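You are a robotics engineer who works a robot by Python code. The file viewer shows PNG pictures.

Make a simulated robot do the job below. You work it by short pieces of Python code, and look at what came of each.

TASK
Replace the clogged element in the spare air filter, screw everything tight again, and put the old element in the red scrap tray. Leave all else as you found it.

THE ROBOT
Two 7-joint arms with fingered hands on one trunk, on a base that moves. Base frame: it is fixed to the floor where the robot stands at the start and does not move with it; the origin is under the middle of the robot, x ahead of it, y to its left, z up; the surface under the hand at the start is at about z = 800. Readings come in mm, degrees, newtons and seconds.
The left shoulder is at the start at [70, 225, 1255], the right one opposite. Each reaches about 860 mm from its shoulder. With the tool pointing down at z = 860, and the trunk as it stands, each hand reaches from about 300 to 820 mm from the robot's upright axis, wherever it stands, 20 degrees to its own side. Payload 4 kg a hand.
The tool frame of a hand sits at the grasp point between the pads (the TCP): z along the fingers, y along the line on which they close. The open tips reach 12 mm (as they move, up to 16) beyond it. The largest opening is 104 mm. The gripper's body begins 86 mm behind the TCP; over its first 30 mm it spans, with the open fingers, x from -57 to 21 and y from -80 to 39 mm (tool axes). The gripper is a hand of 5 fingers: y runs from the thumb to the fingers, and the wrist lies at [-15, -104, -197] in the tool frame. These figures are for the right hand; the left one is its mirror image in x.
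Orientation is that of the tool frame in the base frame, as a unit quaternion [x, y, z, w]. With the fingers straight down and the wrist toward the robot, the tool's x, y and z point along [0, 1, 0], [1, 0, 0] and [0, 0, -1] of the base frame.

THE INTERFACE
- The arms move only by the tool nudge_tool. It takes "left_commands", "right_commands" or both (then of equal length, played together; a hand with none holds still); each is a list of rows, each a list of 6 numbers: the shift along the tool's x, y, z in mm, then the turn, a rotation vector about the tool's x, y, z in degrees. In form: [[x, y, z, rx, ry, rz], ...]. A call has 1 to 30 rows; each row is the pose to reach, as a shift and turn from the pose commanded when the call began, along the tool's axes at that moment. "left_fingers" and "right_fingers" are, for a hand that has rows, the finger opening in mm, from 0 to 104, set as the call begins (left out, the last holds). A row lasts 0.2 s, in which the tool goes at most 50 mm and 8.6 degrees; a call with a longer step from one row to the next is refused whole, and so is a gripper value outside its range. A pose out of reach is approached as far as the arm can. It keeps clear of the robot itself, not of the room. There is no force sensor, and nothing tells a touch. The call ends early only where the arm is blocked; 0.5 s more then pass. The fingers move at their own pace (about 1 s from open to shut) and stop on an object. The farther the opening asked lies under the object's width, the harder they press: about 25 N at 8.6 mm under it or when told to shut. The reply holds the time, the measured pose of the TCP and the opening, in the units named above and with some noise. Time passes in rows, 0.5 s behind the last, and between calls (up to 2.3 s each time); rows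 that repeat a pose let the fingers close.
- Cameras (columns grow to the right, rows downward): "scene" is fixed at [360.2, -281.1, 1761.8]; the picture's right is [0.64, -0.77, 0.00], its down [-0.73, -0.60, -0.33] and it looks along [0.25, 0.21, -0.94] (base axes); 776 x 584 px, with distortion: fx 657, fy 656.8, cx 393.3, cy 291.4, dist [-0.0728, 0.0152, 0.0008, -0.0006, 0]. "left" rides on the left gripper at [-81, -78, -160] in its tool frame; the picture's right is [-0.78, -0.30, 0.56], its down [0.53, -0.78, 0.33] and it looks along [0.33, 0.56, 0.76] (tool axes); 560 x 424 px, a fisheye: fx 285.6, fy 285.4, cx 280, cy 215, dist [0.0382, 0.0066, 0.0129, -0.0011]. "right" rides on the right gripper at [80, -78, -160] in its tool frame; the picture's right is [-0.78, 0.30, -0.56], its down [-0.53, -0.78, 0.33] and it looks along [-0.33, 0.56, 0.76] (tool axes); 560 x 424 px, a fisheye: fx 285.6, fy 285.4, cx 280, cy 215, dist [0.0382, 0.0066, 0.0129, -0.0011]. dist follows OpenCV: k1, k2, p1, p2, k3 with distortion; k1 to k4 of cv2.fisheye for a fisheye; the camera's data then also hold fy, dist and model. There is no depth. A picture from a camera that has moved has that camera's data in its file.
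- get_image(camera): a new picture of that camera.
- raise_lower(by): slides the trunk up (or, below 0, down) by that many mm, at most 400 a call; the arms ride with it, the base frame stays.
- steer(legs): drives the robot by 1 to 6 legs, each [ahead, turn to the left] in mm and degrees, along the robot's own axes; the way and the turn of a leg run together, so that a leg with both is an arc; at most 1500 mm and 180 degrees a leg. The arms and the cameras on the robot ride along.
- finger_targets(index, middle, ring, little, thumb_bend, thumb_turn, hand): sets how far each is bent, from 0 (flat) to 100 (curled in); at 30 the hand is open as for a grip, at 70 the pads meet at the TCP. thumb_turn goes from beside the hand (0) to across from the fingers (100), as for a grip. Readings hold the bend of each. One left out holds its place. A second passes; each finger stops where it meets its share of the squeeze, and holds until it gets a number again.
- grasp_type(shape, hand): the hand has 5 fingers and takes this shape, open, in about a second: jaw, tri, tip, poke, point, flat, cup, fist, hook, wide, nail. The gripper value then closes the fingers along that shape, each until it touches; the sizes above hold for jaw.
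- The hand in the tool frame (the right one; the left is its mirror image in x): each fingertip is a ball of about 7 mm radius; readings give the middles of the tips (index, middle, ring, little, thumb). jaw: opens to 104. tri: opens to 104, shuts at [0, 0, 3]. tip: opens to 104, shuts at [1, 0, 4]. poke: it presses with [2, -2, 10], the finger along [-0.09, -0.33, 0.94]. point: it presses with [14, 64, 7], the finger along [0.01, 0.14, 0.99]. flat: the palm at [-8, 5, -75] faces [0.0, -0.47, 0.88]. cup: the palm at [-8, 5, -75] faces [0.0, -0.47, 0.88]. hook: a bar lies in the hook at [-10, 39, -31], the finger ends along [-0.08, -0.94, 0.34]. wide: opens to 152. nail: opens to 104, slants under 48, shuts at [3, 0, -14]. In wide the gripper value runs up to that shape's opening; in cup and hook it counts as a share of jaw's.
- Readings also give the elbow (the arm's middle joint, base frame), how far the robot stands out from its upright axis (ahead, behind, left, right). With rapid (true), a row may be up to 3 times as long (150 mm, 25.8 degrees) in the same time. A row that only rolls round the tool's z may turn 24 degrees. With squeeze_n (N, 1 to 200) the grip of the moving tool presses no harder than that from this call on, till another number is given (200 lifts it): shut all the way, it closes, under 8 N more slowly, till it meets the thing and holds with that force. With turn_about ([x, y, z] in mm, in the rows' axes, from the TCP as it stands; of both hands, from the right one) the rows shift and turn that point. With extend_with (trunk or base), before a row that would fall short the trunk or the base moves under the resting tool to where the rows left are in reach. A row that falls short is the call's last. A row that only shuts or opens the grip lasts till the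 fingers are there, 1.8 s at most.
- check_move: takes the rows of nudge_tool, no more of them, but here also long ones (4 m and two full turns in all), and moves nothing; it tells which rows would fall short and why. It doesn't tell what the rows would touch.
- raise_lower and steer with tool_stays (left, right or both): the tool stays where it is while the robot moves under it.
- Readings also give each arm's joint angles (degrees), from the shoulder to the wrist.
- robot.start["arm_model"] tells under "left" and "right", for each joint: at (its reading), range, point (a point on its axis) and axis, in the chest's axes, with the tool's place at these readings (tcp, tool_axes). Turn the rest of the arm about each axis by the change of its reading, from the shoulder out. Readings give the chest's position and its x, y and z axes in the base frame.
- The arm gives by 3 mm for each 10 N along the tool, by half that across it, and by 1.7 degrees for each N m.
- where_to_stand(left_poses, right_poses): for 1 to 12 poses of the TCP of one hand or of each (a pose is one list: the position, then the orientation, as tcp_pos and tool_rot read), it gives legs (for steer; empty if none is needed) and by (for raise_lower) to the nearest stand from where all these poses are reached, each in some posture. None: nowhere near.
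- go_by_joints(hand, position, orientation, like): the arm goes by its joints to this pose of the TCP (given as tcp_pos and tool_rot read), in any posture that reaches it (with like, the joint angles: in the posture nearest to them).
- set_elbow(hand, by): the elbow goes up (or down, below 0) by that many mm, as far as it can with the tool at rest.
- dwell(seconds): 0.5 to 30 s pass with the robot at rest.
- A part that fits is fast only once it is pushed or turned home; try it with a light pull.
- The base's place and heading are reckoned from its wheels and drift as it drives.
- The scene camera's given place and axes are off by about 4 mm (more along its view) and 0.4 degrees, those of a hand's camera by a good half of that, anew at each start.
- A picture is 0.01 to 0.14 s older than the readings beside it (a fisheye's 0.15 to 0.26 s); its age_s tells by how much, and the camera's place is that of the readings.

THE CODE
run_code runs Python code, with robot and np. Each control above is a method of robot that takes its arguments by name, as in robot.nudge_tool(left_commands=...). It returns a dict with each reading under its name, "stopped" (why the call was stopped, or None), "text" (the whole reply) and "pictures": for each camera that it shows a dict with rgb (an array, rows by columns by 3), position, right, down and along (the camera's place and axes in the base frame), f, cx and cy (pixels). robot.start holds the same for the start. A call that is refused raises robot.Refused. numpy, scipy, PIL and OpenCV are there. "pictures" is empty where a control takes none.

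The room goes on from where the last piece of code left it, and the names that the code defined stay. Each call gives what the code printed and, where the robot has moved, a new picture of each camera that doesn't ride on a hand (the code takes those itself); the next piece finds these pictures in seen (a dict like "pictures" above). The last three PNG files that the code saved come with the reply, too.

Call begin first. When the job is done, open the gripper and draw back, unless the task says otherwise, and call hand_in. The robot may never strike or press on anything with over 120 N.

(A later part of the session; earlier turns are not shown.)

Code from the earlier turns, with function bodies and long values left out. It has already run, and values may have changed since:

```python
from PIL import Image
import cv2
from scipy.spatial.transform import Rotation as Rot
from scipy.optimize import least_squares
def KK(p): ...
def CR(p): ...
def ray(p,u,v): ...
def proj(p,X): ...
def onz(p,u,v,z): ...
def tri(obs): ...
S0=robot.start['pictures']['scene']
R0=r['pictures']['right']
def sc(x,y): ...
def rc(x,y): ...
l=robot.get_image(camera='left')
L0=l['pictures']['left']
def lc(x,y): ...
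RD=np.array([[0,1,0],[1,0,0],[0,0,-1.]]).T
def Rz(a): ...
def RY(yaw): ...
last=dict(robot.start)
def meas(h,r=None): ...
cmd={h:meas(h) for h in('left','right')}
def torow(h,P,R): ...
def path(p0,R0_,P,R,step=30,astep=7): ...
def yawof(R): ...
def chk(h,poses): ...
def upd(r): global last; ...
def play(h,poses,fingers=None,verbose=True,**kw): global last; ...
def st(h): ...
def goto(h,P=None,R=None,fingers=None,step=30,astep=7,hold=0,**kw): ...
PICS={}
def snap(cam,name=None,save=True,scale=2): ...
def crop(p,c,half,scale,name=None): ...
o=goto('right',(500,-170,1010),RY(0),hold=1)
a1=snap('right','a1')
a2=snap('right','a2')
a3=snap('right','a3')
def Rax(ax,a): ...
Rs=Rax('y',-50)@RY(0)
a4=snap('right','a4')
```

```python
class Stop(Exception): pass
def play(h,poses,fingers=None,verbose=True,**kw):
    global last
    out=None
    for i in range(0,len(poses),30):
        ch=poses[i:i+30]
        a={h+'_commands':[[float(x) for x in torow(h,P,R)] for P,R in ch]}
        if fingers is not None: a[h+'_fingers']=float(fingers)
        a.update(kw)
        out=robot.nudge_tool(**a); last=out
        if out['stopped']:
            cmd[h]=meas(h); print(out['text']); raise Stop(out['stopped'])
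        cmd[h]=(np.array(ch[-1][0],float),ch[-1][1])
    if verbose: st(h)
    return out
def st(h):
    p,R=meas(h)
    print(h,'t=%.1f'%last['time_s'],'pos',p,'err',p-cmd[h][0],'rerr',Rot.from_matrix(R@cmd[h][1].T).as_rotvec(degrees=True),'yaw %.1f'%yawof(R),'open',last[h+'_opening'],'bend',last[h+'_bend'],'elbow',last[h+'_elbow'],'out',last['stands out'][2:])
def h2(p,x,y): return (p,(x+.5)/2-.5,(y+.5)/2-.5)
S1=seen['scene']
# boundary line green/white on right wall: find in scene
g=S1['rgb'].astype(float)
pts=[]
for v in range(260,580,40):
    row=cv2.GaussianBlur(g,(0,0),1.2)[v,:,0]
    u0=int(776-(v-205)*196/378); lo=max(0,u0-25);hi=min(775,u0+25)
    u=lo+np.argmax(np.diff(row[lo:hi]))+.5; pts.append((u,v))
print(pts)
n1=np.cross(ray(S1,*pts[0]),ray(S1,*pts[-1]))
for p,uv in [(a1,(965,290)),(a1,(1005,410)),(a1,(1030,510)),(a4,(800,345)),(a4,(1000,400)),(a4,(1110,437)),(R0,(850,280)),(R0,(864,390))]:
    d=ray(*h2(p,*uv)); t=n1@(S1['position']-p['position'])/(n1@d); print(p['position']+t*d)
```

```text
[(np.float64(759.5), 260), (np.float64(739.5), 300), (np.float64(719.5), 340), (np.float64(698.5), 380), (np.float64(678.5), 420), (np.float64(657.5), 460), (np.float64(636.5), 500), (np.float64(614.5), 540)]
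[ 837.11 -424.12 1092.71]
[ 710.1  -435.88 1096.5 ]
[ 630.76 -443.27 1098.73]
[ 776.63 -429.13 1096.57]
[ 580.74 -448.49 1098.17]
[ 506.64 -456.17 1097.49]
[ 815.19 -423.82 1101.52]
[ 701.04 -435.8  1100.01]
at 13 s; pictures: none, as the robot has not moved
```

```python
def wall_y(x): return -456+0.098*(x-507)
def worst(P,R,chz=None,base=(0,0)):
    chz=chz or last['chest position'][2]
    S=np.array([70.5+base[0],-225+base[1],chz]);W=np.array(P)+R@np.array([-15,-104,-197.])
    d=np.linalg.norm(W-S);a,b=330.7,310.6
    if d>a+b: return None,d
    t=(a*a-b*b+d*d)/(2*d);rad=np.sqrt(a*a-t*t);u=(W-S)/d;C=S+u*t
    n=np.array([-0.098,1,0]);n/=np.linalg.norm(n)
    m=(C[1]-wall_y(C[0]))*n[1]-rad*np.sqrt(1-(u@n)**2)
    return round(m),round(d)
def elm(): e=last['right_elbow']; return (e[1]-wall_y(e[0]))*.995
print('contacts',[( -413.9-wall_y(254)),(-430.6-wall_y(189))],'start',-398.8-wall_y(255.7))
for chz in(1255,1350,1400,1440):
    print(chz)
    for z in(880,920,1000):
        print('  ',z,[worst((527,-118,z),RY(y),chz) for y in(-60,-30,0,30,60,90,120)])
    print('   tray',[worst((620,-320,880),RY(y),chz) for y in(-60,-30,0)])
```

```text
contacts [66.894, 56.563999999999965] start 81.82740000000001
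1255
   880 [(146, 470), (100, 426), (58, 405), (32, 416), (30, 454), (52, 504), (95, 552)]
   920 [(140, 456), (95, 411), (52, 390), (25, 401), (23, 440), (45, 491), (86, 540)]
   1000 [(133, 439), (89, 392), (45, 369), (18, 381), (15, 422), (35, 475), (75, 525)]
   tray [(52, 516), (17, 489), (-3, 492)]
1350
   880 [(168, 514), (121, 474), (79, 455), (55, 465), (55, 499), (82, 545), (132, 589)]
   920 [(157, 493), (111, 452), (69, 432), (44, 443), (43, 478), (67, 526), (114, 572)]
   1000 [(142, 461), (97, 417), (54, 395), (28, 406), (26, 445), (47, 496), (89, 544)]
   tray [(83, 556), (44, 531), (23, 534)]
1400
   880 [(186, 542), (137, 504), (96, 487), (72, 496), (74, 528), (105, 572), (166, 614)]
   920 [(171, 519), (124, 480), (82, 461), (58, 471), (59, 504), (86, 550), (138, 594)]
   1000 [(150, 480), (105, 437), (62, 417), (37, 428), (35, 464), (59, 513), (103, 560)]
   tray [(108, 582), (65, 558), (44, 561)]
1440
   880 [(206, 567), (154, 531), (112, 514), (90, 523), (94, 553), (131, 595), (217, 636)]
   920 [(186, 542), (137, 504), (96, 487), (72, 496), (74, 528), (105, 572), (166, 614)]
   1000 [(159, 498), (113, 457), (71, 438), (46, 448), (46, 483), (71, 530), (118, 576)]
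   tray [(137, 606), (88, 582), (66, 585)]
at 13 s; pictures: none, as the robot has not moved
```

```python
for nm,uv in [('bin',(415,50)),('leg',(568,108)),('leg2',(635,80)),('tl',(0,0)),('t1',(100,5)),('t2',(250,5)),('l1',(5,100)),('l2',(5,200))]:
    print(nm,onz(*h2(a3,*uv),0))
print('table end',onz(*h2(a3,652,95),800),onz(*h2(a3,420,213),800))
print(chk('left',[((520,250,1080),RY(a)) for a in (0,30,60,90,110)]))
```

```text
bin [-668.2  1343.08    0.  ]
leg [-243.47 1868.67    0.  ]
leg2 [-327.67 2615.64    0.  ]
tl [-1302.33   158.61     0.  ]
t1 [-1166.74   414.75     0.  ]
t2 [-1028.84   867.26     0.  ]
l1 [-873.69   40.77    0.  ]
l2 [-560.15  -70.3     0.  ]
table end [270.93 663.15 800.  ] [325.93 103.7  800.  ]
every row is in reach
left fingertips at the last pose, as now bent (base frame): [[505.0, 308.0, 1077.0], [489.0, 303.0, 1076.0], [473.0, 298.0, 1080.0], [460.0, 291.0, 1099.0], [540.0, 196.0, 1078.0]]
at 13 s; pictures: scene
```

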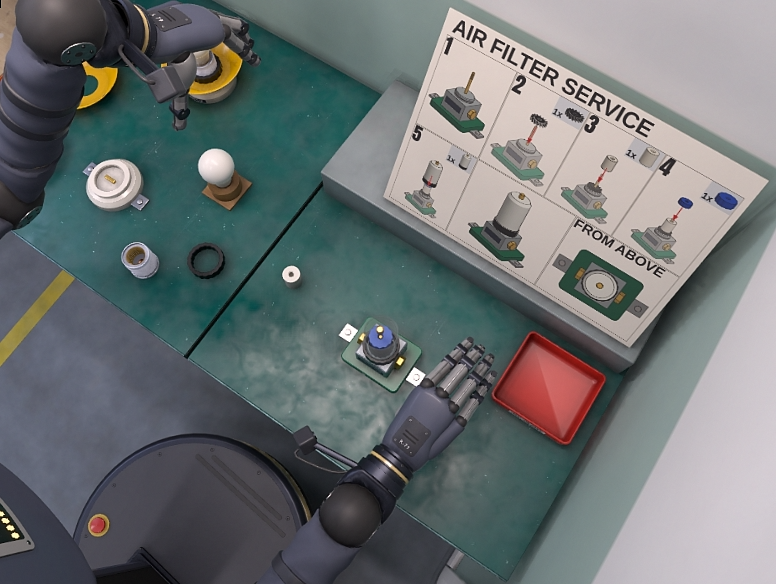

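```python
goto('right',(540,-230,1000))
goto('right',(540,-150,1060))
r=upd(robot.steer(legs=[[0,-15],[-270,0],[0,30],[260,0],[0,-15]]))
print(r['text'])
cmd['left']=meas('left');cmd['right']=meas('right')
```

```text
right t=13.8 pos [ 538.  -233.4  999.6] err [-2.  -3.4 -0.4] rerr [ 0.12 -0.27  0.32] yaw 0.2 open 103.9 bend [30.0, 30.0, 30.0, 30.0, 30.0, 97.0] elbow [31.9, -244.1, 925.5] out [377.0, 308.0]
right t=15.1 pos [ 538.2 -152.6 1061.3] err [-1.8 -2.6  1.3] rerr [ 0.08 -0.23  0.22] yaw 0.1 open 103.9 bend [30.0, 30.0, 30.0, 30.0, 30.0, 97.0] elbow [78.1, -230.5, 924.7] out [377.0, 308.0]
time_s: 22.0
left_tcp_pos: [574.9, 304.6, 1125.9]
left_tool_rot: [0.706, 0.708, 0.0, 0.0]
left_opening: 104.1
left_shape: jaw
left_bend: [30.0, 30.0, 30.0, 30.0, 30.0, 97.0]
left_fingertips: [[-5.6, 58.2, 3.0], [11.3, 58.5, 3.8], [27.6, 60.4, 0.1], [43.9, 57.1, -18.2], [0.1, -58.9, 1.8]]
left_joint angles: [52.6, 15.9, -20.6, 105.9, 22.0, -114.0, 26.0]
left_elbow: [328.1, 439.4, 1077.1]
right_tcp_pos: [528.8, -21.3, 1060.2]
right_tool_rot: [0.643, 0.639, 0.299, 0.299]
right_opening: 103.9
right_shape: jaw
right_bend: [30.0, 30.0, 30.0, 30.0, 30.0, 97.0]
right_fingertips: [[5.5, 58.6, 3.1], [-11.1, 59.0, 4.2], [-28.2, 58.7, -0.2], [-43.7, 57.1, -19.5], [-0.3, -59.4, 1.8]]
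right_joint angles: [-2.2, 1.2, -13.4, 132.1, -19.8, -44.7, 15.8]
right_elbow: [70.0, -97.4, 927.0]
trunk travel left (down, up): [-751.0, 189.0]
robot x, y, heading: [-5.5, 131.9, 0.1]
stands out: [661.0, 270.0, 376.0, 308.0]
chest position: [-11.2, 130.9, 1254.6]
chest axes: [[1.0, 0.0014, -0.0001], [-0.0014, 1.0, 0.0005], [0.0001, -0.0005, 1.0]]
at 22 s; pictures: scene
```

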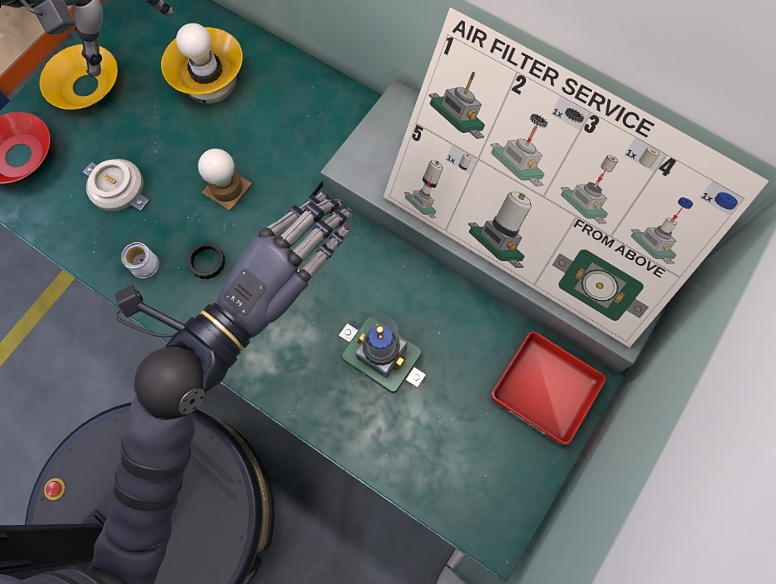

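```python
def worst(P,R,chz=None):
    c=np.array(last['chest position'],float)
    if chz: c[2]=chz
    S=c+np.array([69.8,-225,0]);W=np.array(P)+R@np.array([-15,-104,-197.])
    d=np.linalg.norm(W-S);a,b=330.7,310.6
    if d>a+b: return 999,round(d)
    t=(a*a-b*b+d*d)/(2*d);rad=np.sqrt(a*a-t*t);u=(W-S)/d;C=S+u*t
    n=np.array([-0.098,1,0]);n/=np.linalg.norm(n)
    m=(C[1]-wall_y(C[0]))*n[1]-rad*np.sqrt(1-(u@n)**2)
    return round(m),round(d)
for chz in(1255,1320,1370):
    print(chz)
    for z in(880,920,1000):
        print('  ',z,[worst((527,-118,z),RY(y),chz) for y in(-60,-30,0,30,60,90,120)])
    print('   tray',[worst((620,-320,880),RY(y),chz) for y in(-60,-30,0)],[worst((620,-320,950),RY(y),chz) for y in(-60,-30,0)])
for i in range(6):
    r=upd(robot.dwell(seconds=0.5)); print(r['right_tcp_pos'],r['right_tool_rot'],r['left_tcp_pos'],r['chest position'])
```

```text
1255
   880 [(184, 445), (147, 412), (121, 407), (111, 434), (118, 480), (143, 531), (183, 572)]
   920 [(177, 430), (141, 396), (115, 392), (105, 419), (112, 467), (135, 519), (173, 561)]
   1000 [(169, 412), (133, 376), (107, 371), (98, 400), (105, 450), (126, 503), (161, 547)]
   tray [(147, 546), (121, 531), (113, 547)] [(134, 528), (110, 512), (102, 528)]
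1320
   880 [(199, 475), (162, 444), (134, 440), (125, 465), (133, 508), (161, 556), (208, 596)]
   920 [(189, 455), (152, 423), (125, 419), (116, 445), (123, 490), (149, 540), (191, 581)]
   1000 [(175, 426), (139, 391), (113, 387), (103, 415), (110, 463), (133, 515), (170, 558)]
   tray [(167, 571), (138, 556), (130, 571)] [(146, 545), (120, 529), (112, 545)]
1370
   880 [(215, 502), (177, 473), (149, 469), (139, 493), (150, 534), (183, 580), (239, 618)]
   920 [(202, 480), (164, 449), (137, 445), (127, 470), (136, 513), (165, 560), (213, 600)]
   1000 [(183, 443), (146, 409), (120, 405), (110, 432), (117, 479), (142, 529), (181, 571)]
   tray [(190, 594), (158, 580), (151, 594)] [(160, 563), (132, 548), (124, 563)]
[528.8, -20.9, 1060.3] [0.643, 0.639, 0.299, 0.299] [574.8, 304.9, 1125.8] [-11.2, 131.3, 1254.6]
[528.8, -20.9, 1060.3] [0.643, 0.638, 0.298, 0.299] [574.9, 304.9, 1125.8] [-11.2, 131.4, 1254.6]
[528.7, -20.9, 1060.3] [0.643, 0.638, 0.298, 0.299] [574.9, 304.9, 1125.8] [-11.0, 132.2, 1256.3]
[528.8, -20.9, 1060.3] [0.643, 0.638, 0.298, 0.299] [574.9, 305.0, 1125.8] [-11.0, 132.2, 1256.3]
[528.8, -20.9, 1060.3] [0.643, 0.638, 0.298, 0.299] [574.9, 305.0, 1125.8] [-11.0, 132.2, 1256.3]
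[528.8, -20.9, 1060.3] [0.643, 0.638, 0.298, 0.299] [574.9, 305.0, 1125.8] [-11.0, 132.2, 1256.3]
at 25 s; pictures: scene
```

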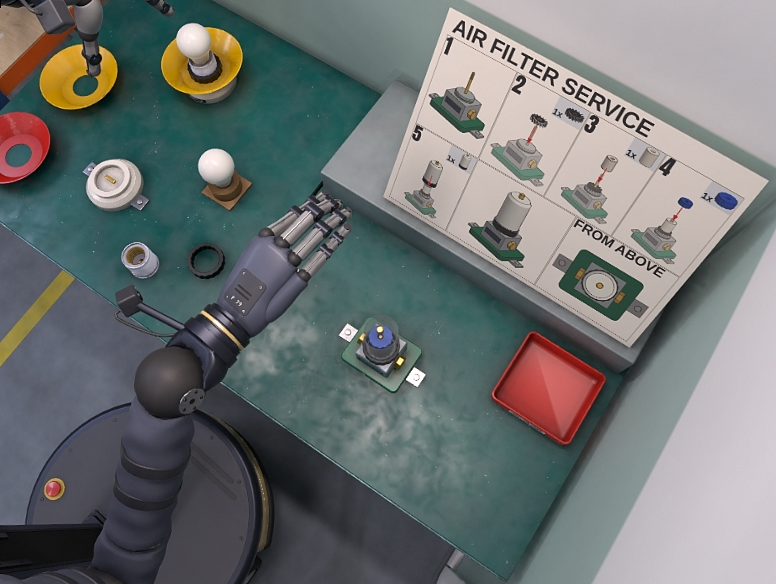

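```python
LOG={'left':[],'right':[]}
def play(h,poses,fingers=None,verbose=True,free=False,**kw):
    global last
    out=None
    if h=='right':
        m=min(worst(P,R)[0] for P,R in poses)
        if m<100: raise Stop('elbow margin %d'%m)
    for i in range(0,len(poses),30):
        ch=poses[i:i+30]
        a={h+'_commands':[[float(x) for x in torow(h,P,R)] for P,R in ch]}
        if fingers is not None: a[h+'_fingers']=float(fingers)
        a.update(kw)
        out=robot.nudge_tool(**a); last=out
        if out['stopped']:
            cmd[h]=meas(h); LOG[h].clear(); print(out['text']); raise Stop(out['stopped'])
        cmd[h]=(np.array(ch[-1][0],float),ch[-1][1])
    if free: LOG[h].append((cmd[h],meas(h)))
    if verbose: st(h)
    return out
r=upd(robot.raise_lower(by=70)); print(r['stopped'],r['chest position'])
cmd['left']=meas('left');cmd['right']=meas('right')
F=np.array([527,-118.])
def view(name,P,R):
    goto('right',P,R,hold=2,free=True); return snap('right',name,save=False)
b1=view('b1',(520,-150,1020),Rax('y',-25)@RY(0))
b2=view('b2',(530,-130,990),RY(-40))
b3=view('b3',(520,-130,985),RY(10))
b4=view('b4',(520,-130,985),RY(60))
b5=view('b5',(520,-110,985),RY(110))
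def mosaic(ims,cols,name):
    w,h_=ims[0].size;rows=(len(ims)+cols-1)//cols
    M=Image.new('RGB',(w*cols,h_*rows))
    for i,im in enumerate(ims): M.paste(im,((i%cols)*w,(i//cols)*h_))
    M.save(name+'.png')
mosaic([Image.fromarray(p['rgb']) for p in(b1,b2,b3,b4,b5)],3,'m')
```

```text
None [-9.6, 130.8, 1327.2]
Traceback (most recent call last):
  File "code11", line 26, in <module>
    b1=view('b1',(520,-150,1020),Rax('y',-25)@RY(0))
  File "code11", line 25, in view
    goto('right',P,R,hold=2,free=True); return snap('right',name,save=False)
    ~~~~^^^^^^^^^^^^^^^^^^^^^^^^^^^^^^
  File "code4", line 28, in goto
    return play(h,ps+[ps[-1]]*hold,fingers,**kw)
  File "code11", line 8, in play
    if m<100: raise Stop('elbow margin %d'%m)
              ^^^^^^^^^^^^^^^^^^^^^^^^^^^^^^^
Stop: elbow margin 89
at 27 s; pictures: scene
```

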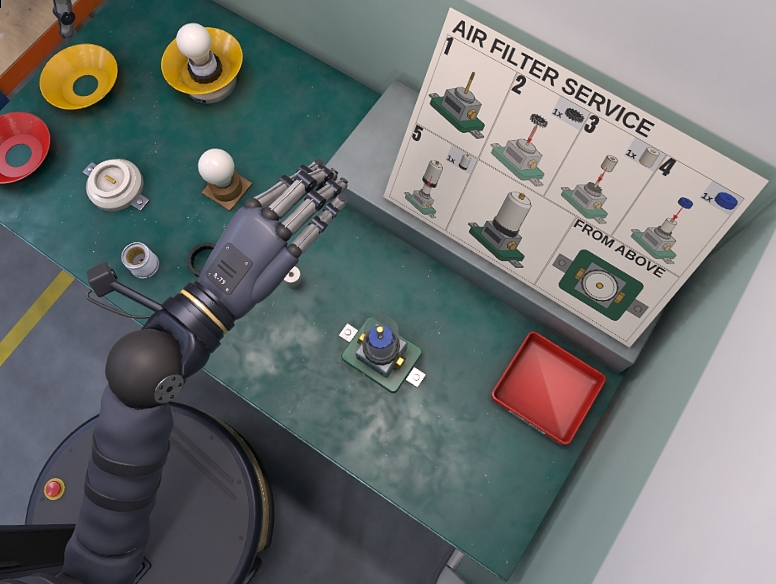

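```python
def mosaic(ims,cols,name):
    w,h_=ims[0].size;rows=(len(ims)+cols-1)//cols
    M=Image.new('RGB',(w*cols,h_*rows))
    for i,im in enumerate(ims): M.paste(im,((i%cols)*w,(i//cols)*h_))
    M.save(name+'.png')
goto('right',(560,-20,1060),Rax('y',-30)@RY(0),free=True)
b1=view('b1',(570,-130,1000),Rax('y',-25)@RY(0))
b2=view('b2',(540,-130,990),RY(-40))
b3=view('b3',(530,-125,985),RY(10))
b4=view('b4',(530,-125,985),RY(60))
b5=view('b5',(520,-110,985),RY(110))
mosaic([Image.fromarray(p['rgb']) for p in(b1,b2,b3,b4,b5)],3,'m')
```

```text
right t=27.7 pos [ 561.9  -19.5 1061.4] err [1.9 0.5 1.4] rerr [ 0.04  0.   -0.16] yaw -0.2 open 103.9 bend [30.0, 30.0, 30.0, 30.0, 30.0, 97.0] elbow [140.5, -166.2, 1014.1] out [377.0, 362.0]
right t=29.4 pos [ 570.4 -130.3  999.2] err [ 0.4 -0.3 -0.8] rerr [-0.33 -0.15  0.01] yaw 0.2 open 103.9 bend [30.0, 30.0, 30.0, 30.0, 30.0, 97.0] elbow [112.5, -239.2, 1035.7] out [377.0, 444.0]
right t=31.3 pos [ 540.2 -128.5  990.1] err [0.2 1.5 0.1] rerr [0.06 0.15 0.16] yaw -39.8 open 103.9 bend [30.0, 30.0, 30.0, 30.0, 30.0, 97.0] elbow [191.9, -152.7, 1030.3] out [377.0, 347.0]
right t=33.6 pos [ 530.7 -126.3  984.7] err [ 0.7 -1.3 -0.3] rerr [ 0.18 -0.15  0.23] yaw 10.2 open 103.9 bend [30.0, 30.0, 30.0, 30.0, 30.0, 97.0] elbow [161.9, -236.8, 1044.7] out [377.0, 439.0]
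right t=35.6 pos [ 531.  -126.8  984.2] err [ 1.  -1.8 -0.8] rerr [-0.11  0.03  0.09] yaw 60.1 open 103.9 bend [30.0, 30.0, 30.0, 30.0, 30.0, 97.0] elbow [198.5, -275.8, 1091.2] out [377.0, 482.0]
right t=37.7 pos [ 519.9 -110.4  984.6] err [-0.1 -0.4 -0.4] rerr [ 0.15 -0.21  0.04] yaw 110.0 open 103.9 bend [30.0, 30.0, 30.0, 30.0, 30.0, 97.0] elbow [267.6, -261.9, 1133.9] out [377.0, 469.0]
at 38 s; pictures: scene, m.png
```

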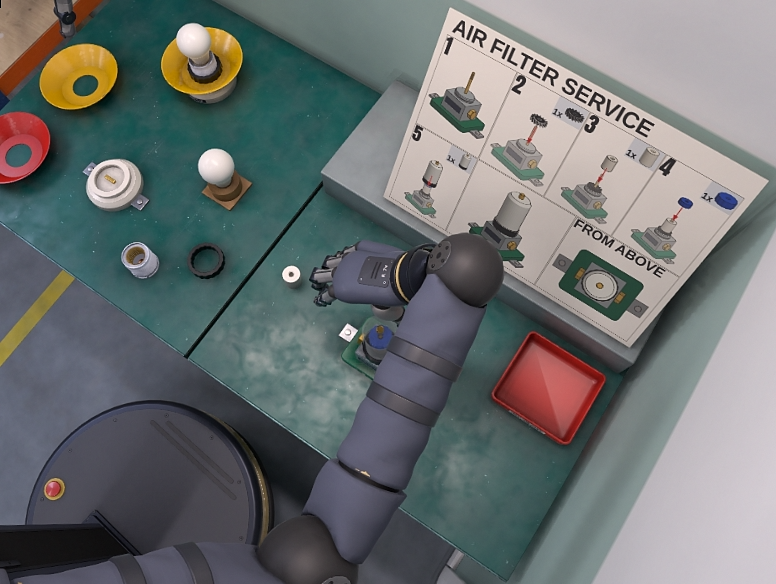

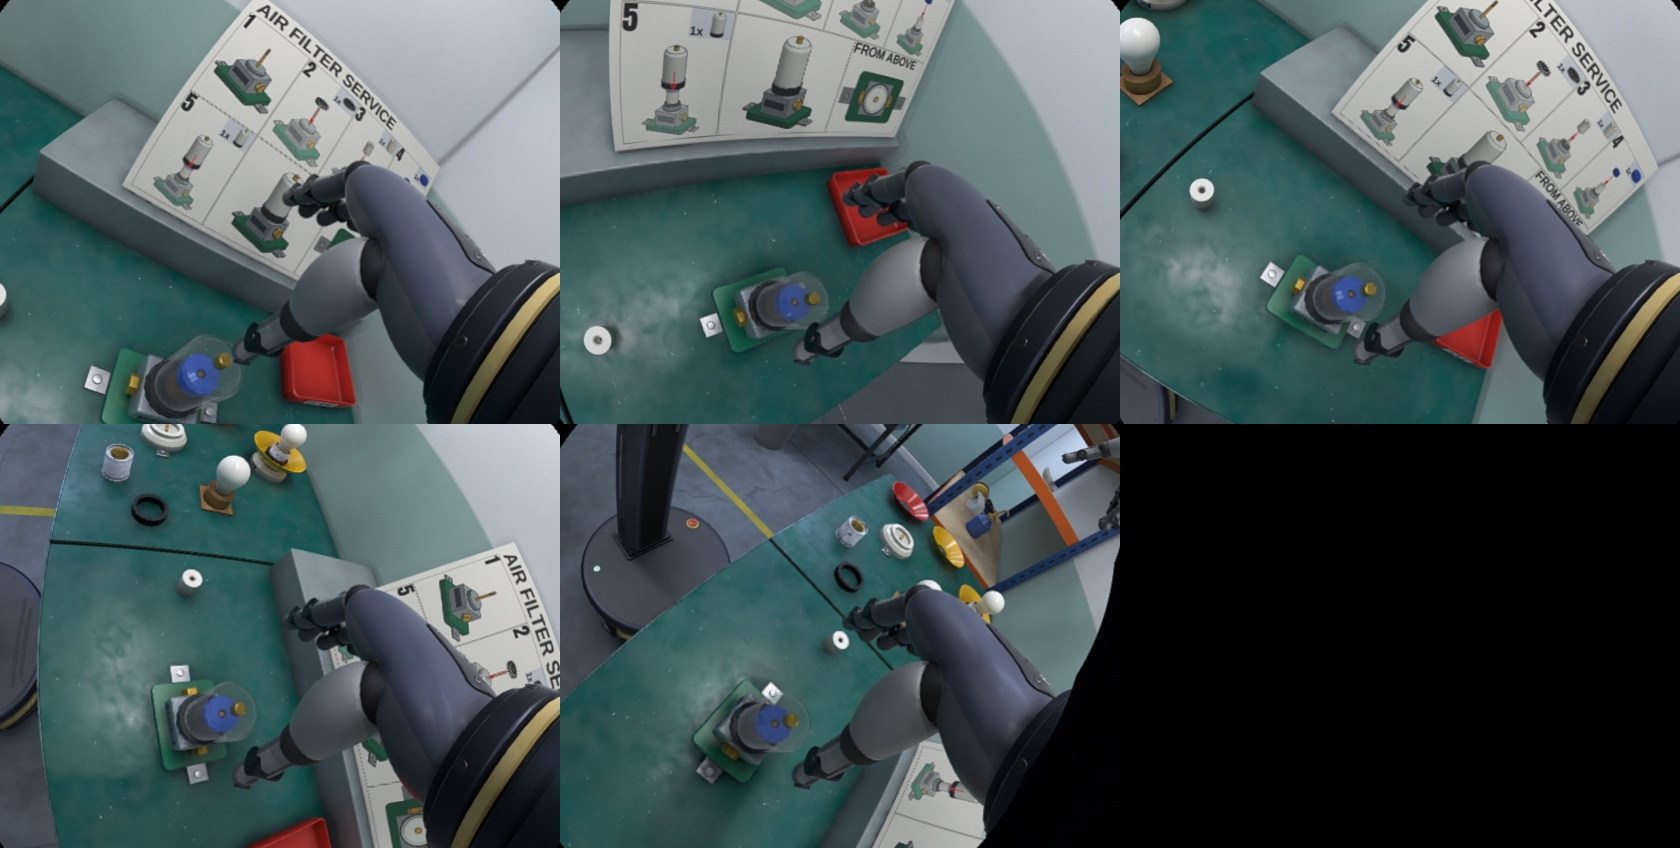

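```python
PICS['r0']=dict(R0); PICS['r0']['tcp']=meas('right',robot.start); PICS['r0']['cmd']=PICS['r0']['tcp']
pk={'b1':{'bl':(96.5,379),'nut':(201,375),'dr':(223,360)},
'b2':{'el':(37,340.5),'bl':(150.5,325),'nut':(234.5,301),'dr':(254,298)},
'b3':{'el':(81.5,190),'bl':(151.5,273.5),'nut':(231,293.5),'dr':(250,289)},
'b4':{'el':(192,155),'bl':(180,249),'br':(197,349.5),'nut':(221,289),'dr':(238.5,284)},
'b5':{'el':(281,216),'br':(148.5,347),'nut':(214,299),'dr':(231,296)},
'a1':{'el':(47,176),'bl':(123,244),'br':(209,284),'nut':(190,245),'dr':(202,235)},
'a2':{'el':(189,140),'bl':(181,228),'br':(200,321.5),'nut':(221,258),'dr':(237,250)},
'a3':{'el':(276,199),'br':(151,319),'nut':(212.5,266),'dr':(227,258)},
'a4':{'br':(149,350),'nut':(137.5,167),'dr':(170,116)},
'r0':{'el':(20.5,169.5),'bl':(80,225),'br':(152,261),'nut':(120.5,222),'dr':(123,212)}}
from PIL import ImageDraw
def sub(p,c,half,scale):
    M=np.array([[1/scale,0,c[0]-half+.5/scale],[0,1/scale,c[1]-half+.5/scale]])
    return Image.fromarray(cv2.warpAffine(p['rgb'],M,(2*half*scale,)*2,flags=cv2.INTER_CUBIC|cv2.WARP_INVERSE_MAP))
def show(pk,keys,name,half=9,scale=9):
    ims=[]
    for k in keys:
        for n in pk:
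            if k in pk[n]:
                im=sub(PICS[n],pk[n][k],half,scale);d=ImageDraw.Draw(im);c=half*scale-.5
                d.line([c-6,c,c+6,c],fill='red');d.line([c,c-6,c,c+6],fill='red');d.text((2,2),n+k,fill='yellow')
            else: im=Image.new('RGB',(2*half*scale,)*2)
            ims.append(im)
    mosaic(ims,len(pk),name)
show(pk,['el','bl','br','nut','dr'],'m')
```

```text
at 38 s; pictures: m.png
```

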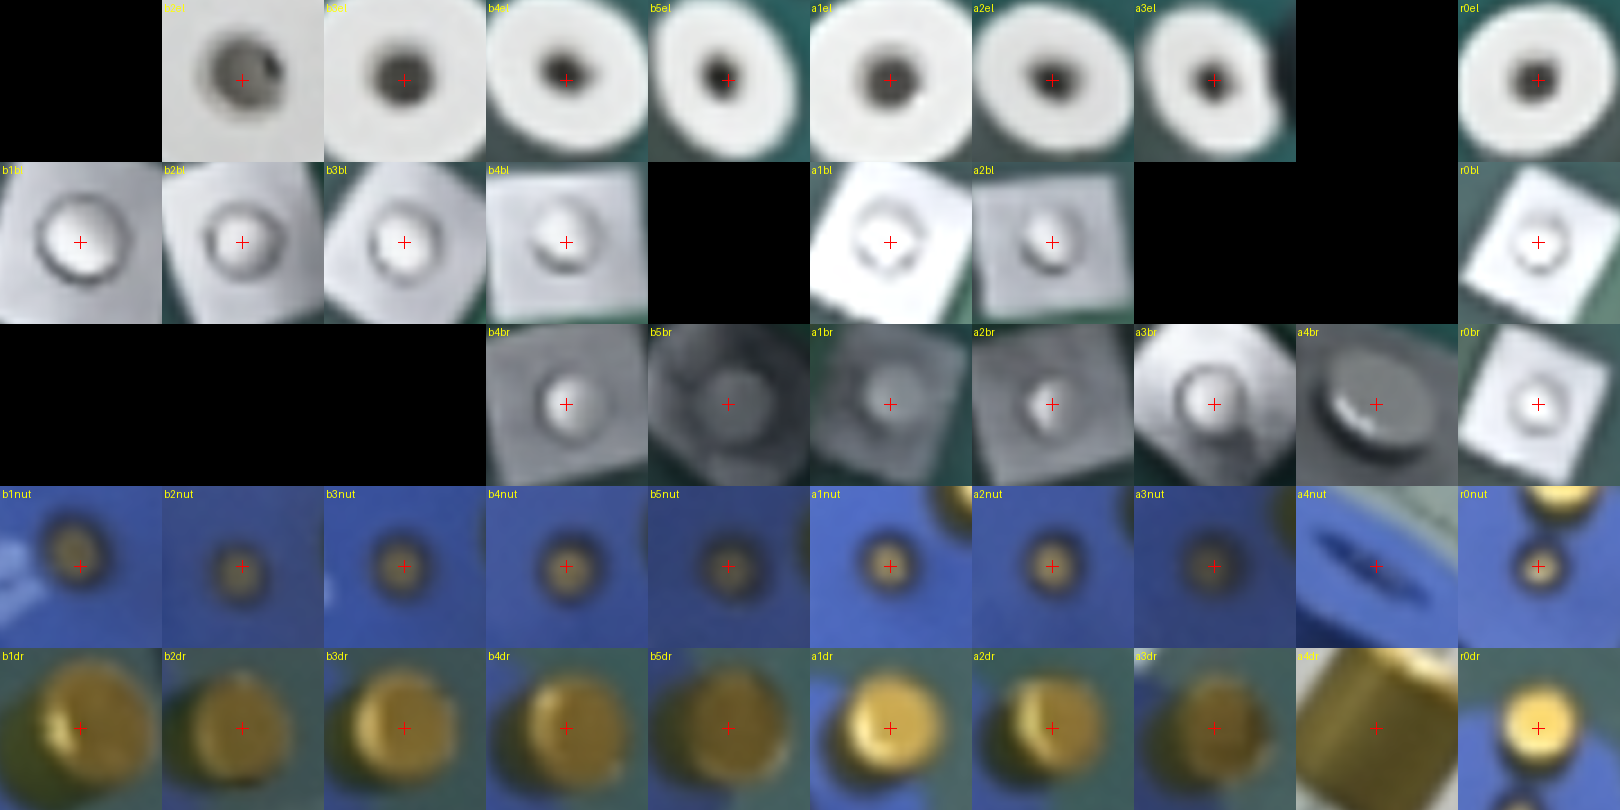

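```python
adj={'el':dict(b2=(1,-4),b3=(0,-1),b4=(-2,-6),b5=(-7,-3),a1=(0,0),a2=(1,0),a3=(0,1),r0=(-3,1)),
'bl':dict(b1=(4,-3),b2=(3,-1),b3=(1,1),b4=(1,-6),a1=(-1,-5),a2=(1,-3),r0=(0,1)),
'br':dict(b4=(7,0),b5=(6,1),a1=(4,-7),a2=(5,0),a3=(0,-4),a4=(5,-5),r0=(0,0)),
'nut':dict(b1=(-5,-14),b2=(-1,9),b3=(-2,0),b4=(4,3),b5=(6,1),a1=(0,-1),a2=(3,0),a3=(3,0),a4=(-4,2),r0=(1,0)),
'dr':dict(b1=(17,-7),b2=(1,1),b3=(3,-3),b4=(12,5),b5=(10,-2),a1=(5,-4),a2=(6,-3),a3=(8,0),r0=(1,-5))}
OBS=[(n,k,np.array(pk[n][k])+np.array(d)/9) for k in adj for n,d in adj[k].items()]
# nominal mount
def mount_of(p):
    P,R=p['tcp']; return R.T@(p['position']-P), R.T@CR(p).T
ms=[mount_of(PICS[n]) for n in pk if n!='r0']
print(np.array([m[0] for m in ms]))
MT={'right':(np.mean([m[0] for m in ms],0),Rot.from_matrix([m[1] for m in ms]).mean().as_matrix())}
print(MT)
def camat(p,P,R,mt):
    q=dict(p);q['position']=P+R@mt[0];C=R@mt[1];q['right'],q['down'],q['along']=C.T;return q
def rv(v): return Rot.from_rotvec(v,degrees=True).as_matrix()
names=list(pk);keys=list(adj)
X0={'el':(527,59,833),'bl':(517,-61,810),'br':(527,-175,810),'nut':(527,-118,887),'dr':(527,-118,920)}
def unpack(x):
    pts=dict(zip(keys,x[:15].reshape(5,3)));mt=(MT['right'][0]+x[15:18],rv(x[18:21])@MT['right'][1])
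    sh=x[21:24];d=x[24:].reshape(-1,6);cams={}
    for n,dd in zip(names,d):
        p=PICS[n];P,R=p['tcp']
        if n[0]=='b' or n in('a1','a2','a3'):
            P=(P+2*p['cmd'][0])/3;R=Rot.from_matrix([R,p['cmd'][1]]).mean([1,2]).as_matrix()
        P=P+dd[:3];R=rv(dd[3:])@R
        if n[0]!='b': P=Rz(sh[2])@P+np.r_[sh[:2],0];R=Rz(sh[2])@R
        cams[n]=camat(p,P,R,mt)
    return pts,mt,cams,d
def res(x):
    pts,mt,cams,d=unpack(x)
    e=[(proj(cams[n],pts[k])[0]-uv)/0.25 for n,k,uv in OBS]
    return np.r_[np.ravel(e),x[15:18]/2.2,x[18:21]/.25,x[21:23]/10,x[23]/1,(d[:,:3]/.5).ravel(),(d[:,3:]/.12).ravel(),(pts['nut']-pts['dr'])[:2]/.15]
x0=np.r_[np.ravel([X0[k] for k in keys]),np.zeros(9+6*len(names))]
s=least_squares(res,x0);pts,mt,cams,d=unpack(s.x)
cov=np.linalg.inv(s.jac.T@s.jac);sd=np.sqrt(np.diag(cov))
print(pts,'\nmount',s.x[15:21],'shift',s.x[21:24],'\nsd',sd[:24],'\nrms',np.sqrt(np.mean((s.fun[:2*len(OBS)]*.25)**2)));print(d)
```

```text
[[  81.68  -77.66 -159.05]
 [  79.68  -77.85 -159.07]
 [  82.18  -78.75 -159.33]
 [  81.97  -77.27 -159.69]
 [  79.59  -77.49 -160.44]
 [  82.36  -77.58 -158.37]
 [  82.41  -76.12 -159.89]
 [  81.01  -76.15 -158.8 ]
 [  81.16  -79.35 -158.51]]
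{'right': (array([  81.34,  -77.58, -159.24]), array([[-0.78, -0.53, -0.33],
       [ 0.3 , -0.78,  0.56],
       [-0.56,  0.33,  0.76]]))}
{'el': array([524.99,  48.8 , 831.5 ]), 'bl': array([515.3 , -70.72, 806.57]), 'br': array([ 527.61, -192.72,  807.14]), 'nut': array([ 521.42, -131.67,  910.43]), 'dr': array([ 521.5 , -131.86,  946.13])} 
mount [-1.55  0.16  3.37  0.08 -0.15  0.06] shift [ 2.83  1.6  -0.71] 
sd [0.62 0.85 1.31 0.41 0.41 1.29 0.44 0.46 0.97 0.3  0.31 0.92 0.3  0.31
 0.96 0.49 0.57 1.12 0.1  0.09 0.16 0.51 1.15 0.12] 
rms 0.2877284892203312
[[ 0.04 -0.28  0.08 -0.02 -0.02  0.02]
 [-0.06 -0.59  0.16 -0.07 -0.04 -0.1 ]
 [-0.53  0.13  0.36  0.12  0.02  0.12]
 [ 0.02  0.51  0.38  0.   -0.02  0.08]
 [ 0.52  0.23  0.14  0.05 -0.03 -0.08]
 [ 0.15  0.55 -0.11 -0.    0.09  0.39]
 [-0.01 -0.75 -0.12 -0.13 -0.04 -1.05]
 [-0.59  0.1  -0.33 -0.05  0.1   0.3 ]
 [ 0.47  0.13 -0.61  0.   -0.07 -0.01]
 [-0.   -0.01  0.07 -0.05  0.02  0.31]]
at 38 s; pictures: none, as the robot has not moved
```

```python
for n in names:
    p=PICS[n];P,R=p['cmd']
    print(n,R.T@(p['position']-P),Rot.from_matrix((R.T@CR(p).T)@MT['right'][1].T).as_rotvec(degrees=True),p['age_s'],p['position'],list(p['right']))
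r=robot.get_image(camera='right');print(r.keys())
for i in range(3):
    p=snap('right');print(p['position'],list(p['right']),p['age_s'])
```

```text
b1 [  82.    -78.26 -157.53] [-0.09 -0.08 -0.23] 0.236 [ 432.5  -48.  1109.7] [np.float64(0.0341), np.float64(-0.7745), np.float64(0.6317)]
b2 [  80.9   -78.45 -159.3 ] [ 0.02 -0.05 -0.04] 0.219 [ 531.9  -17.6 1149.3] [np.float64(-0.2716), np.float64(-0.7848), np.float64(0.5571)]
b3 [  80.05  -79.1  -159.  ] [-0.09  0.07 -0.17] 0.237 [ 438.2  -59.9 1144. ] [np.float64(0.4274), np.float64(-0.7128), np.float64(0.5561)]
b4 [  80.16  -78.15 -159.  ] [ 0.05  0.07 -0.11] 0.22 [ 421.5 -152.6 1144. ] [np.float64(0.8214), np.float64(-0.1306), np.float64(0.5553)]
b5 [  80.46  -78.09 -159.6 ] [-0.05 -0.26 -0.14] 0.221 [ 471.1 -210.9 1144.6] [np.float64(0.6251), np.float64(0.5436), np.float64(0.5603)]
a1 [  80.8  -77.9 -159.7] [0.04 0.05 0.04] 0.22 [ 422.1  -89.2 1169.7] [np.float64(0.2955), np.float64(-0.7771), np.float64(0.5556)]
a2 [  82.01  -75.75 -158.9 ] [ 0.28 -0.19 -0.13] 0.247 [ 411.1 -174.6 1158.9] [np.float64(0.8203), np.float64(-0.127), np.float64(0.5576)]
a3 [  81.72  -76.89 -159.2 ] [-0.01 -0.    0.12] 0.247 [ 489.5 -230.2 1159.2] [np.float64(0.6297), np.float64(0.5421), np.float64(0.5566)]
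a4 [  79.    -79.13 -159.96] [-0.28  0.17 -0.02] 0.232 [ 366.6 -151.   942.2] [np.float64(-0.2372), np.float64(-0.778), np.float64(0.5817)]
r0 [  82.36  -79.18 -158.97] [ 0.07 -0.12  0.03] 0.236 [ 412.1 -163.7 1251.7] [np.float64(0.297), np.float64(-0.7767), np.float64(0.5555)]
dict_keys(['stopped', 'text', 'taken', 'pictures'])
[ 471.1 -210.9 1144.6] [np.float64(0.6251), np.float64(0.5436), np.float64(0.5603)] 0.221
[ 471.1 -210.9 1144.6] [np.float64(0.6251), np.float64(0.5436), np.float64(0.5603)] 0.221
[ 471.1 -210.9 1144.6] [np.float64(0.6251), np.float64(0.5436), np.float64(0.5603)] 0.221
at 38 s; pictures: none, as the robot has not moved
```

```python
def corr(p,dm,d=None,sh=None):
    # dm: correction in camera axes (shift, rotvec)
    q=dict(p);C=Rot.from_matrix(CR(p).T).as_matrix();P=p['position']+C@dm[:3];C=C@rv(dm[3:])
    if d is not None: P=P+d[:3];C=rv(d[3:])@C
    if sh is not None: P=Rz(sh[2])@P+np.r_[sh[:2],0];C=Rz(sh[2])@C
    q['position']=P;q['right'],q['down'],q['along']=C.T;return q
def unpack(x):
    pts=dict(zip(keys,x[:15].reshape(5,3)));d=x[24:].reshape(-1,6)
    return pts,x[15:21],{n:corr(PICS[n],x[15:21],dd,None if n[0]=='b' else x[21:24]) for n,dd in zip(names,d)},d
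for sp,sr in((.5,.12),(.2,.05)):
    def res(x):
        pts,mt,cams,d=unpack(x)
        e=[(proj(cams[n],pts[k])[0]-uv)/0.25 for n,k,uv in OBS]
        w=np.array([1 if n[0]=='b' or n in('r0','a4') else 4 for n in names])[:,None]
        return np.r_[np.ravel(e),x[15:18]/2.2,x[18:21]/.25,x[21:23]/10,x[23]/1,(d[:,:3]/sp/w).ravel(),(d[:,3:]/sr/w).ravel(),(pts['nut']-pts['dr'])[:2]/.15]
    s=least_squares(res,x0);pts,mt,cams,d=unpack(s.x)
    sd=np.sqrt(np.diag(np.linalg.inv(s.jac.T@s.jac)))
    print(pts,'\nmount',s.x[15:21],'shift',s.x[21:24],'\nsd',sd[:24],'\nrms',np.sqrt(np.mean((s.fun[:2*len(OBS)]*.25)**2)),s.cost);print(d)
```

```text
{'el': array([525.37,  49.73, 832.57]), 'bl': array([515.63, -69.82, 807.08]), 'br': array([ 528.06, -192.3 ,  806.5 ]), 'nut': array([ 521.77, -130.9 ,  911.05]), 'dr': array([ 521.82, -131.06,  947.15])} 
mount [ 0.07 -0.04  2.03 -0.2   0.09  0.06] shift [ 2.31 -2.41 -0.27] 
sd [0.78 1.07 1.62 0.56 0.57 1.54 0.57 0.62 1.38 0.41 0.44 1.08 0.4  0.43
 1.1  0.84 0.77 1.15 0.13 0.13 0.15 0.91 1.62 0.16] 
rms 0.11776751081776692 30.411545731688623
[[-0.15 -0.62  0.29 -0.1  -0.   -0.05]
 [ 0.1   0.21 -0.55  0.03 -0.02 -0.02]
 [-0.11  0.25  0.15  0.07  0.01  0.11]
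 [ 0.09  0.32  0.19 -0.04 -0.08  0.05]
 [ 0.07 -0.16 -0.23 -0.05  0.04 -0.12]
 [-0.15 -0.01 -1.07  0.05  0.16  0.31]
 [-2.04  2.25  1.16 -0.12  0.1  -2.36]
 [ 1.13 -0.6  -0.18 -0.12  0.05  0.21]
 [ 0.12  0.18  0.05  0.08 -0.01  0.03]
 [-0.05 -0.28  0.1  -0.06 -0.01  0.09]]
{'el': array([524.91,  50.04, 831.76]), 'bl': array([515.31, -69.79, 806.54]), 'br': array([ 528.04, -192.36,  806.22]), 'nut': array([ 521.64, -130.88,  910.62]), 'dr': array([ 521.7 , -131.04,  946.71])} 
mount [-0.22  0.12  2.04 -0.18  0.06 -0.05] shift [ 2.93 -1.09 -0.42] 
sd [0.51 0.66 0.95 0.32 0.31 0.96 0.32 0.33 0.72 0.2  0.21 0.62 0.19 0.2
 0.69 0.56 0.54 0.71 0.09 0.09 0.12 0.52 1.04 0.11] 
rms 0.23545301645959385 95.05722072650235
[[-0.14 -0.46  0.16 -0.1   0.01 -0.05]
 [ 0.05  0.15 -0.2   0.03 -0.02 -0.01]
 [-0.03  0.24  0.04  0.08  0.01  0.05]
 [ 0.15  0.18  0.11  0.02 -0.06  0.03]
 [-0.03 -0.11 -0.1  -0.04  0.03 -0.04]
 [-0.55  0.04 -0.63  0.    0.16  0.38]
 [-1.15  0.65  0.14  0.02  0.11 -1.71]
 [ 0.73 -0.38 -0.17 -0.12  0.02  0.27]
 [ 0.07  0.15  0.01  0.03 -0.01  0.03]
 [-0.01 -0.17  0.02 -0.06  0.    0.04]]
at 38 s; pictures: none, as the robot has not moved
```

```python
DM={'right':np.array([-0.05,0.05,2.0,-0.19,0.08,0.02]),'left':np.zeros(6)}
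F=np.array([521.7,-131.0]);NE=np.array([525.2,49.8])
def side(p,c,z0,z1,half=45,scale=8,name=None,gain=1.0,grid=10):
    c=np.array(c[:2],float);d=c-p['position'][:2];d/=np.linalg.norm(d);rt=np.array([d[1],-d[0],0])
    xs=(np.arange(2*half*scale)+.5)/scale-half;zs=z1-(np.arange(int((z1-z0)*scale))+.5)/scale
    X=np.r_[c,0][None,None]+xs[None,:,None]*rt+zs[:,None,None]*np.array([0,0,1.])
    uv=proj(p,X.reshape(-1,3)).reshape(len(zs),len(xs),2).astype(np.float32)
    a=cv2.remap(p['rgb'],uv[...,0],uv[...,1],cv2.INTER_CUBIC)
    a=(255*(a/255.)**(1/gain)).astype(np.uint8)
    im=Image.fromarray(a);dr=ImageDraw.Draw(im)
    for z in range(int(np.ceil(z0/grid))*grid,int(z1)+1,grid):
        y=(z1-z)*scale;dr.text((1,y-5),str(z),fill='yellow')
        for x in range(-(half//grid)*grid,half+1,grid):
            u=(x+half)*scale;dr.line([u-2,y,u+2,y],fill='red' if x else 'yellow');dr.line([u,y-2,u,y+2],fill='red' if x else 'yellow')
    dr.text((30,2),'right=(%.2f,%.2f) cam z %.0f dist %.0f'%(rt[0],rt[1],p['position'][2],np.linalg.norm(c-p['position'][:2])),fill='yellow')
    if name: im.save(name+'.png')
    return im
def top(p,c,z,half=45,scale=8,name=None,gain=1.0,grid=10):
    # picture up = +x, left = +y
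    xs=(np.arange(2*half*scale)+.5)/scale-half
    X=np.stack(np.broadcast_arrays(c[0]-xs[:,None],c[1]-xs[None,:],np.array(float(z))),-1)
    uv=proj(p,X.reshape(-1,3)).reshape(len(xs),len(xs),2).astype(np.float32)
    a=cv2.remap(p['rgb'],uv[...,0],uv[...,1],cv2.INTER_CUBIC);a=(255*(a/255.)**(1/gain)).astype(np.uint8)
    im=Image.fromarray(a);dr=ImageDraw.Draw(im)
    g=range(-(half//grid)*grid,half+1,grid)
    for x in g:
        for y in g:
            u=(x+half)*scale;v=(y+half)*scale;col='red' if x or y else 'yellow'
            dr.line([u-2,v,u+2,v],fill=col);dr.line([u,v-2,u,v+2],fill=col)
    if name: im.save(name+'.png')
    return im
side(cams['a4'],F,795,955,name='s',gain=1.6)
mosaic([top(cams[n],F,911,35,8) for n in('b3','b4')]+[top(cams[n],NE,832,35,8) for n in('b2','b3')],2,'m')
```

```text
at 38 s; pictures: s.png, m.png
```

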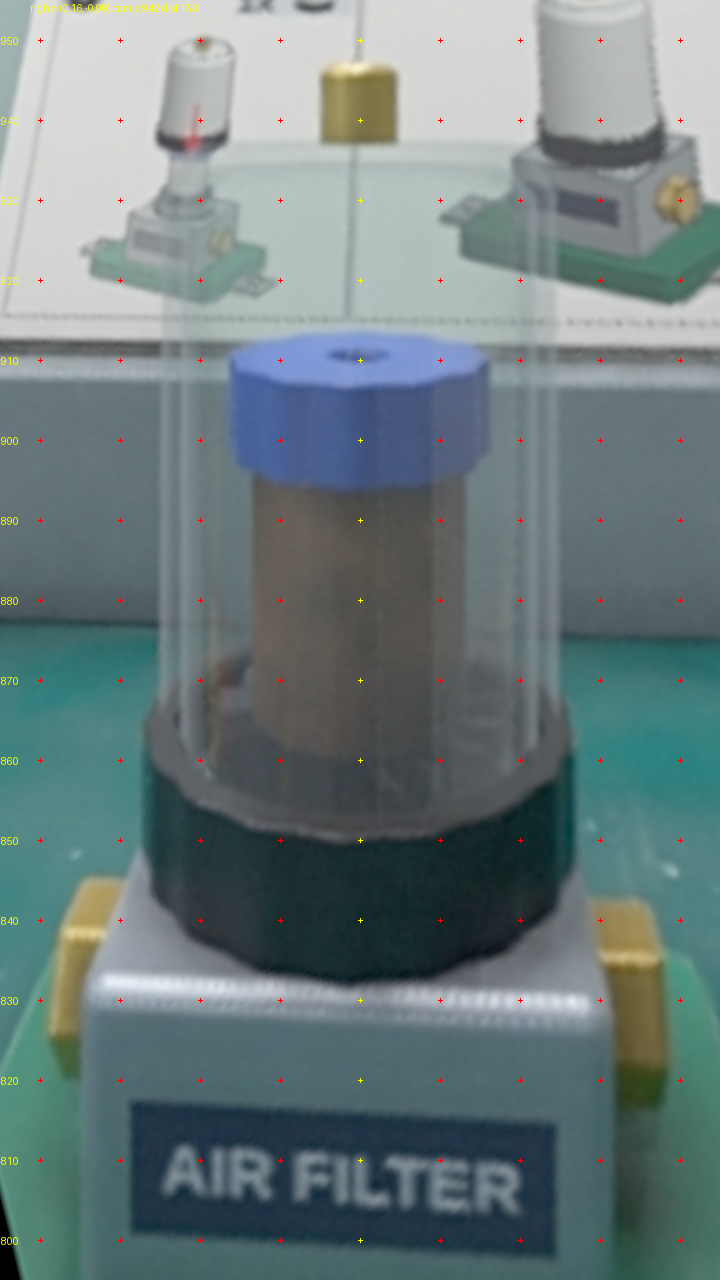

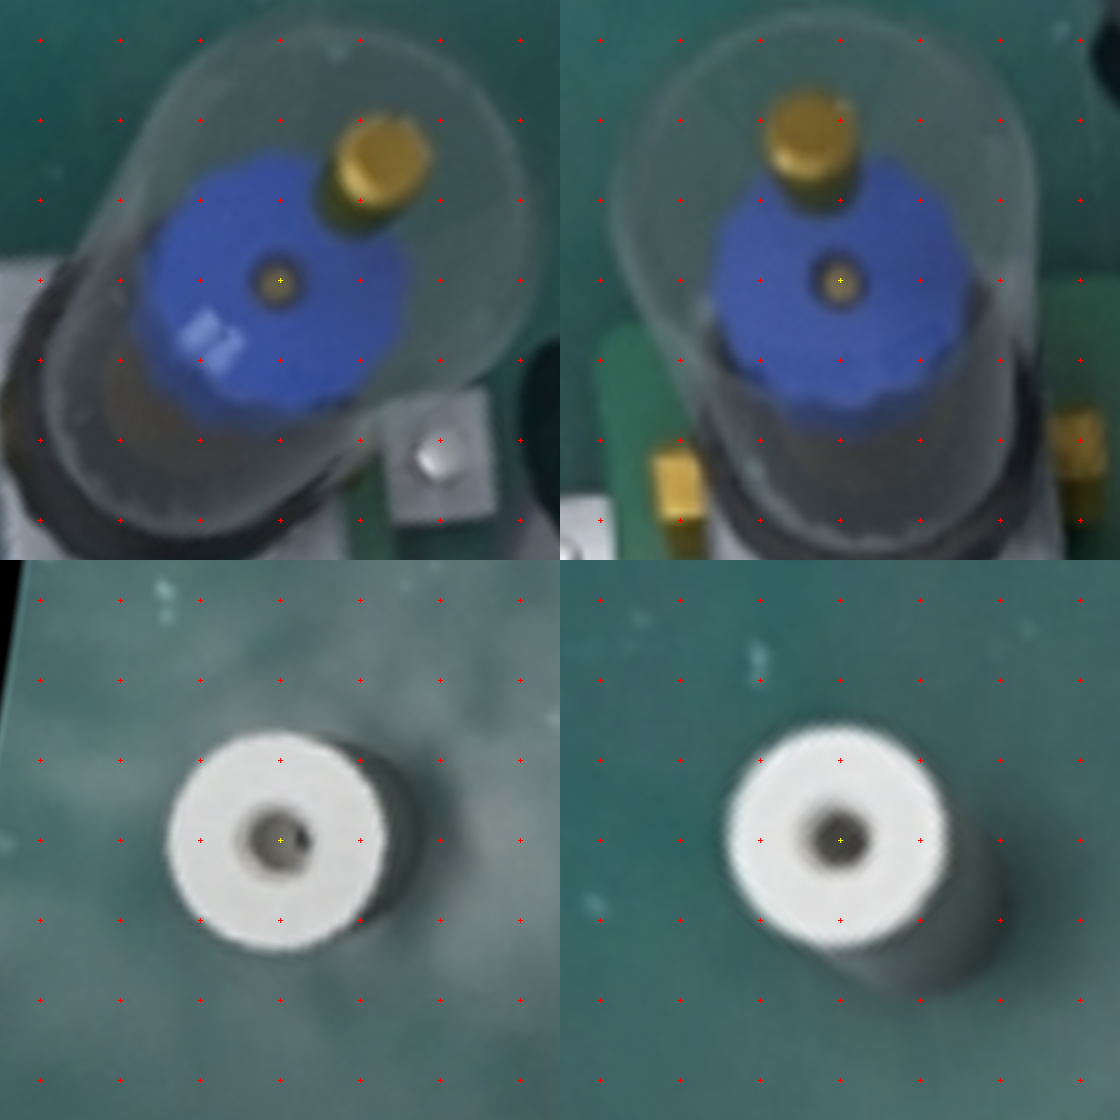

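```python
mL=(np.array([-81,-78,-160.]),Rot.from_matrix(np.array([[-0.78,-0.30,0.56],[0.53,-0.78,0.33],[0.33,0.56,0.76]]).T).as_matrix())
for nm,uv,z in [('bulb',(215,165),900),('ring',(206,261),805),('socket',(139,257),840),('rose',(113,183),830),('lamp',(193,40),940),('ledge',(322,174),860)]: print(nm,onz(S0,*uv,z))
print(tri([(S0,215,165),h2(a2,448,80),lc(672,653)]),tri([(S0,322,174),h2(a1,175,122),lc(767,462)]),tri([(S0,385,197),h2(a1,318,173),lc(862,358)]))
# left hand spheres (tool frame)
HS=np.array([[0,0,-40,45],[15,-10,-80,50],[15,-50,-130,45],[15,-104,-197,55],[-81,-78,-160,28],[0,-50,-20,20],[10,40,-20,30]])
obst=np.array([[545,190,880,40],[545,190,830,45],[420,170,810,30],[375,240,825,30],[525,50,820,22],[700,120,840,30],[700,60,840,30],[710,0,840,30]])
rng=np.random.default_rng(0);C=[]
for i in range(60000):
    a=np.radians(rng.uniform(120,145));d=rng.uniform(190,270);cz=rng.uniform(900,990)
    c=np.r_[F+d*np.array([np.cos(a),np.sin(a)]),cz]
    e=(rng.uniform(-90,40),rng.uniform(-90,0),rng.uniform(-70,70))
    R=Rz(e[0])@Rax('y',e[1])@RD@Rz(e[2])
    P=c-R@mL[0];Sx=P+HS[:,:3]@R.T
    if (Sx[:,2]-HS[:,3]).min()<845: continue
    rr=np.linalg.norm(Sx[:,:2]-F,axis=1)-HS[:,3]
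    if rr.min()<165: continue
    if (np.linalg.norm(Sx[:,None]-obst[None,:,:3],axis=2)-HS[:,3:4]-obst[None,:,3]).min()<35: continue
    v=(np.array([[*F,845],[*F,965]])-c)@(R@mL[1])
    if v[:,2].min()<50: continue
    uv=proj(camat(L0,P,R,mL),[[*F,845],[*F,965]])
    if uv[:,0].min()<335 or uv[:,0].max()>515 or uv[:,1].min()<35 or uv[:,1].max()>390: continue
    C.append((d+0.6*(cz-900),d,np.degrees(a),cz,e,P,R,uv,Sx[3]))
C.sort(key=lambda t:t[0]);print(len(C))
for c in C[:10]: print(np.array(c[1:4]),np.array(c[4]),c[5],c[7].ravel(),'wrist',c[8])
```

```text
bulb [573.77 244.39 900.  ]
ring [466.02 190.7  805.  ]
socket [400.67 258.16 840.  ]
rose [462.07 393.19 830.  ]
lamp [699.29 406.57 940.  ]
ledge [678.74 127.87 860.  ]
(array([570.17, 256.8 , 874.32]), [np.float64(9.793595905711662), np.float64(16.546498846053357), np.float64(8.51050201474718)]) (array([675.42, 123.79, 865.75]), [np.float64(1.7000257880468217), np.float64(1.1881822990938031), np.float64(1.1445044534200504)]) (array([701.82,  18.64, 875.38]), [np.float64(3.5695103757671496), np.float64(1.950746121842121), np.float64(1.7624290163818936)])
2
[260.37 142.71 982.21] [-28.86 -50.25 -34.86] [485.82  59.18 893.52] [502.41 258.66 505.34 122.38] wrist [277.82 119.98 947.27]
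[261.68 131.53 988.06] [-18.21 -40.68   9.57] [533.3   74.45 925.63] [503.02 155.66 428.54  45.23] wrist [ 349.26  168.76 1009.81]
at 38 s; pictures: none, as the robot has not moved
```

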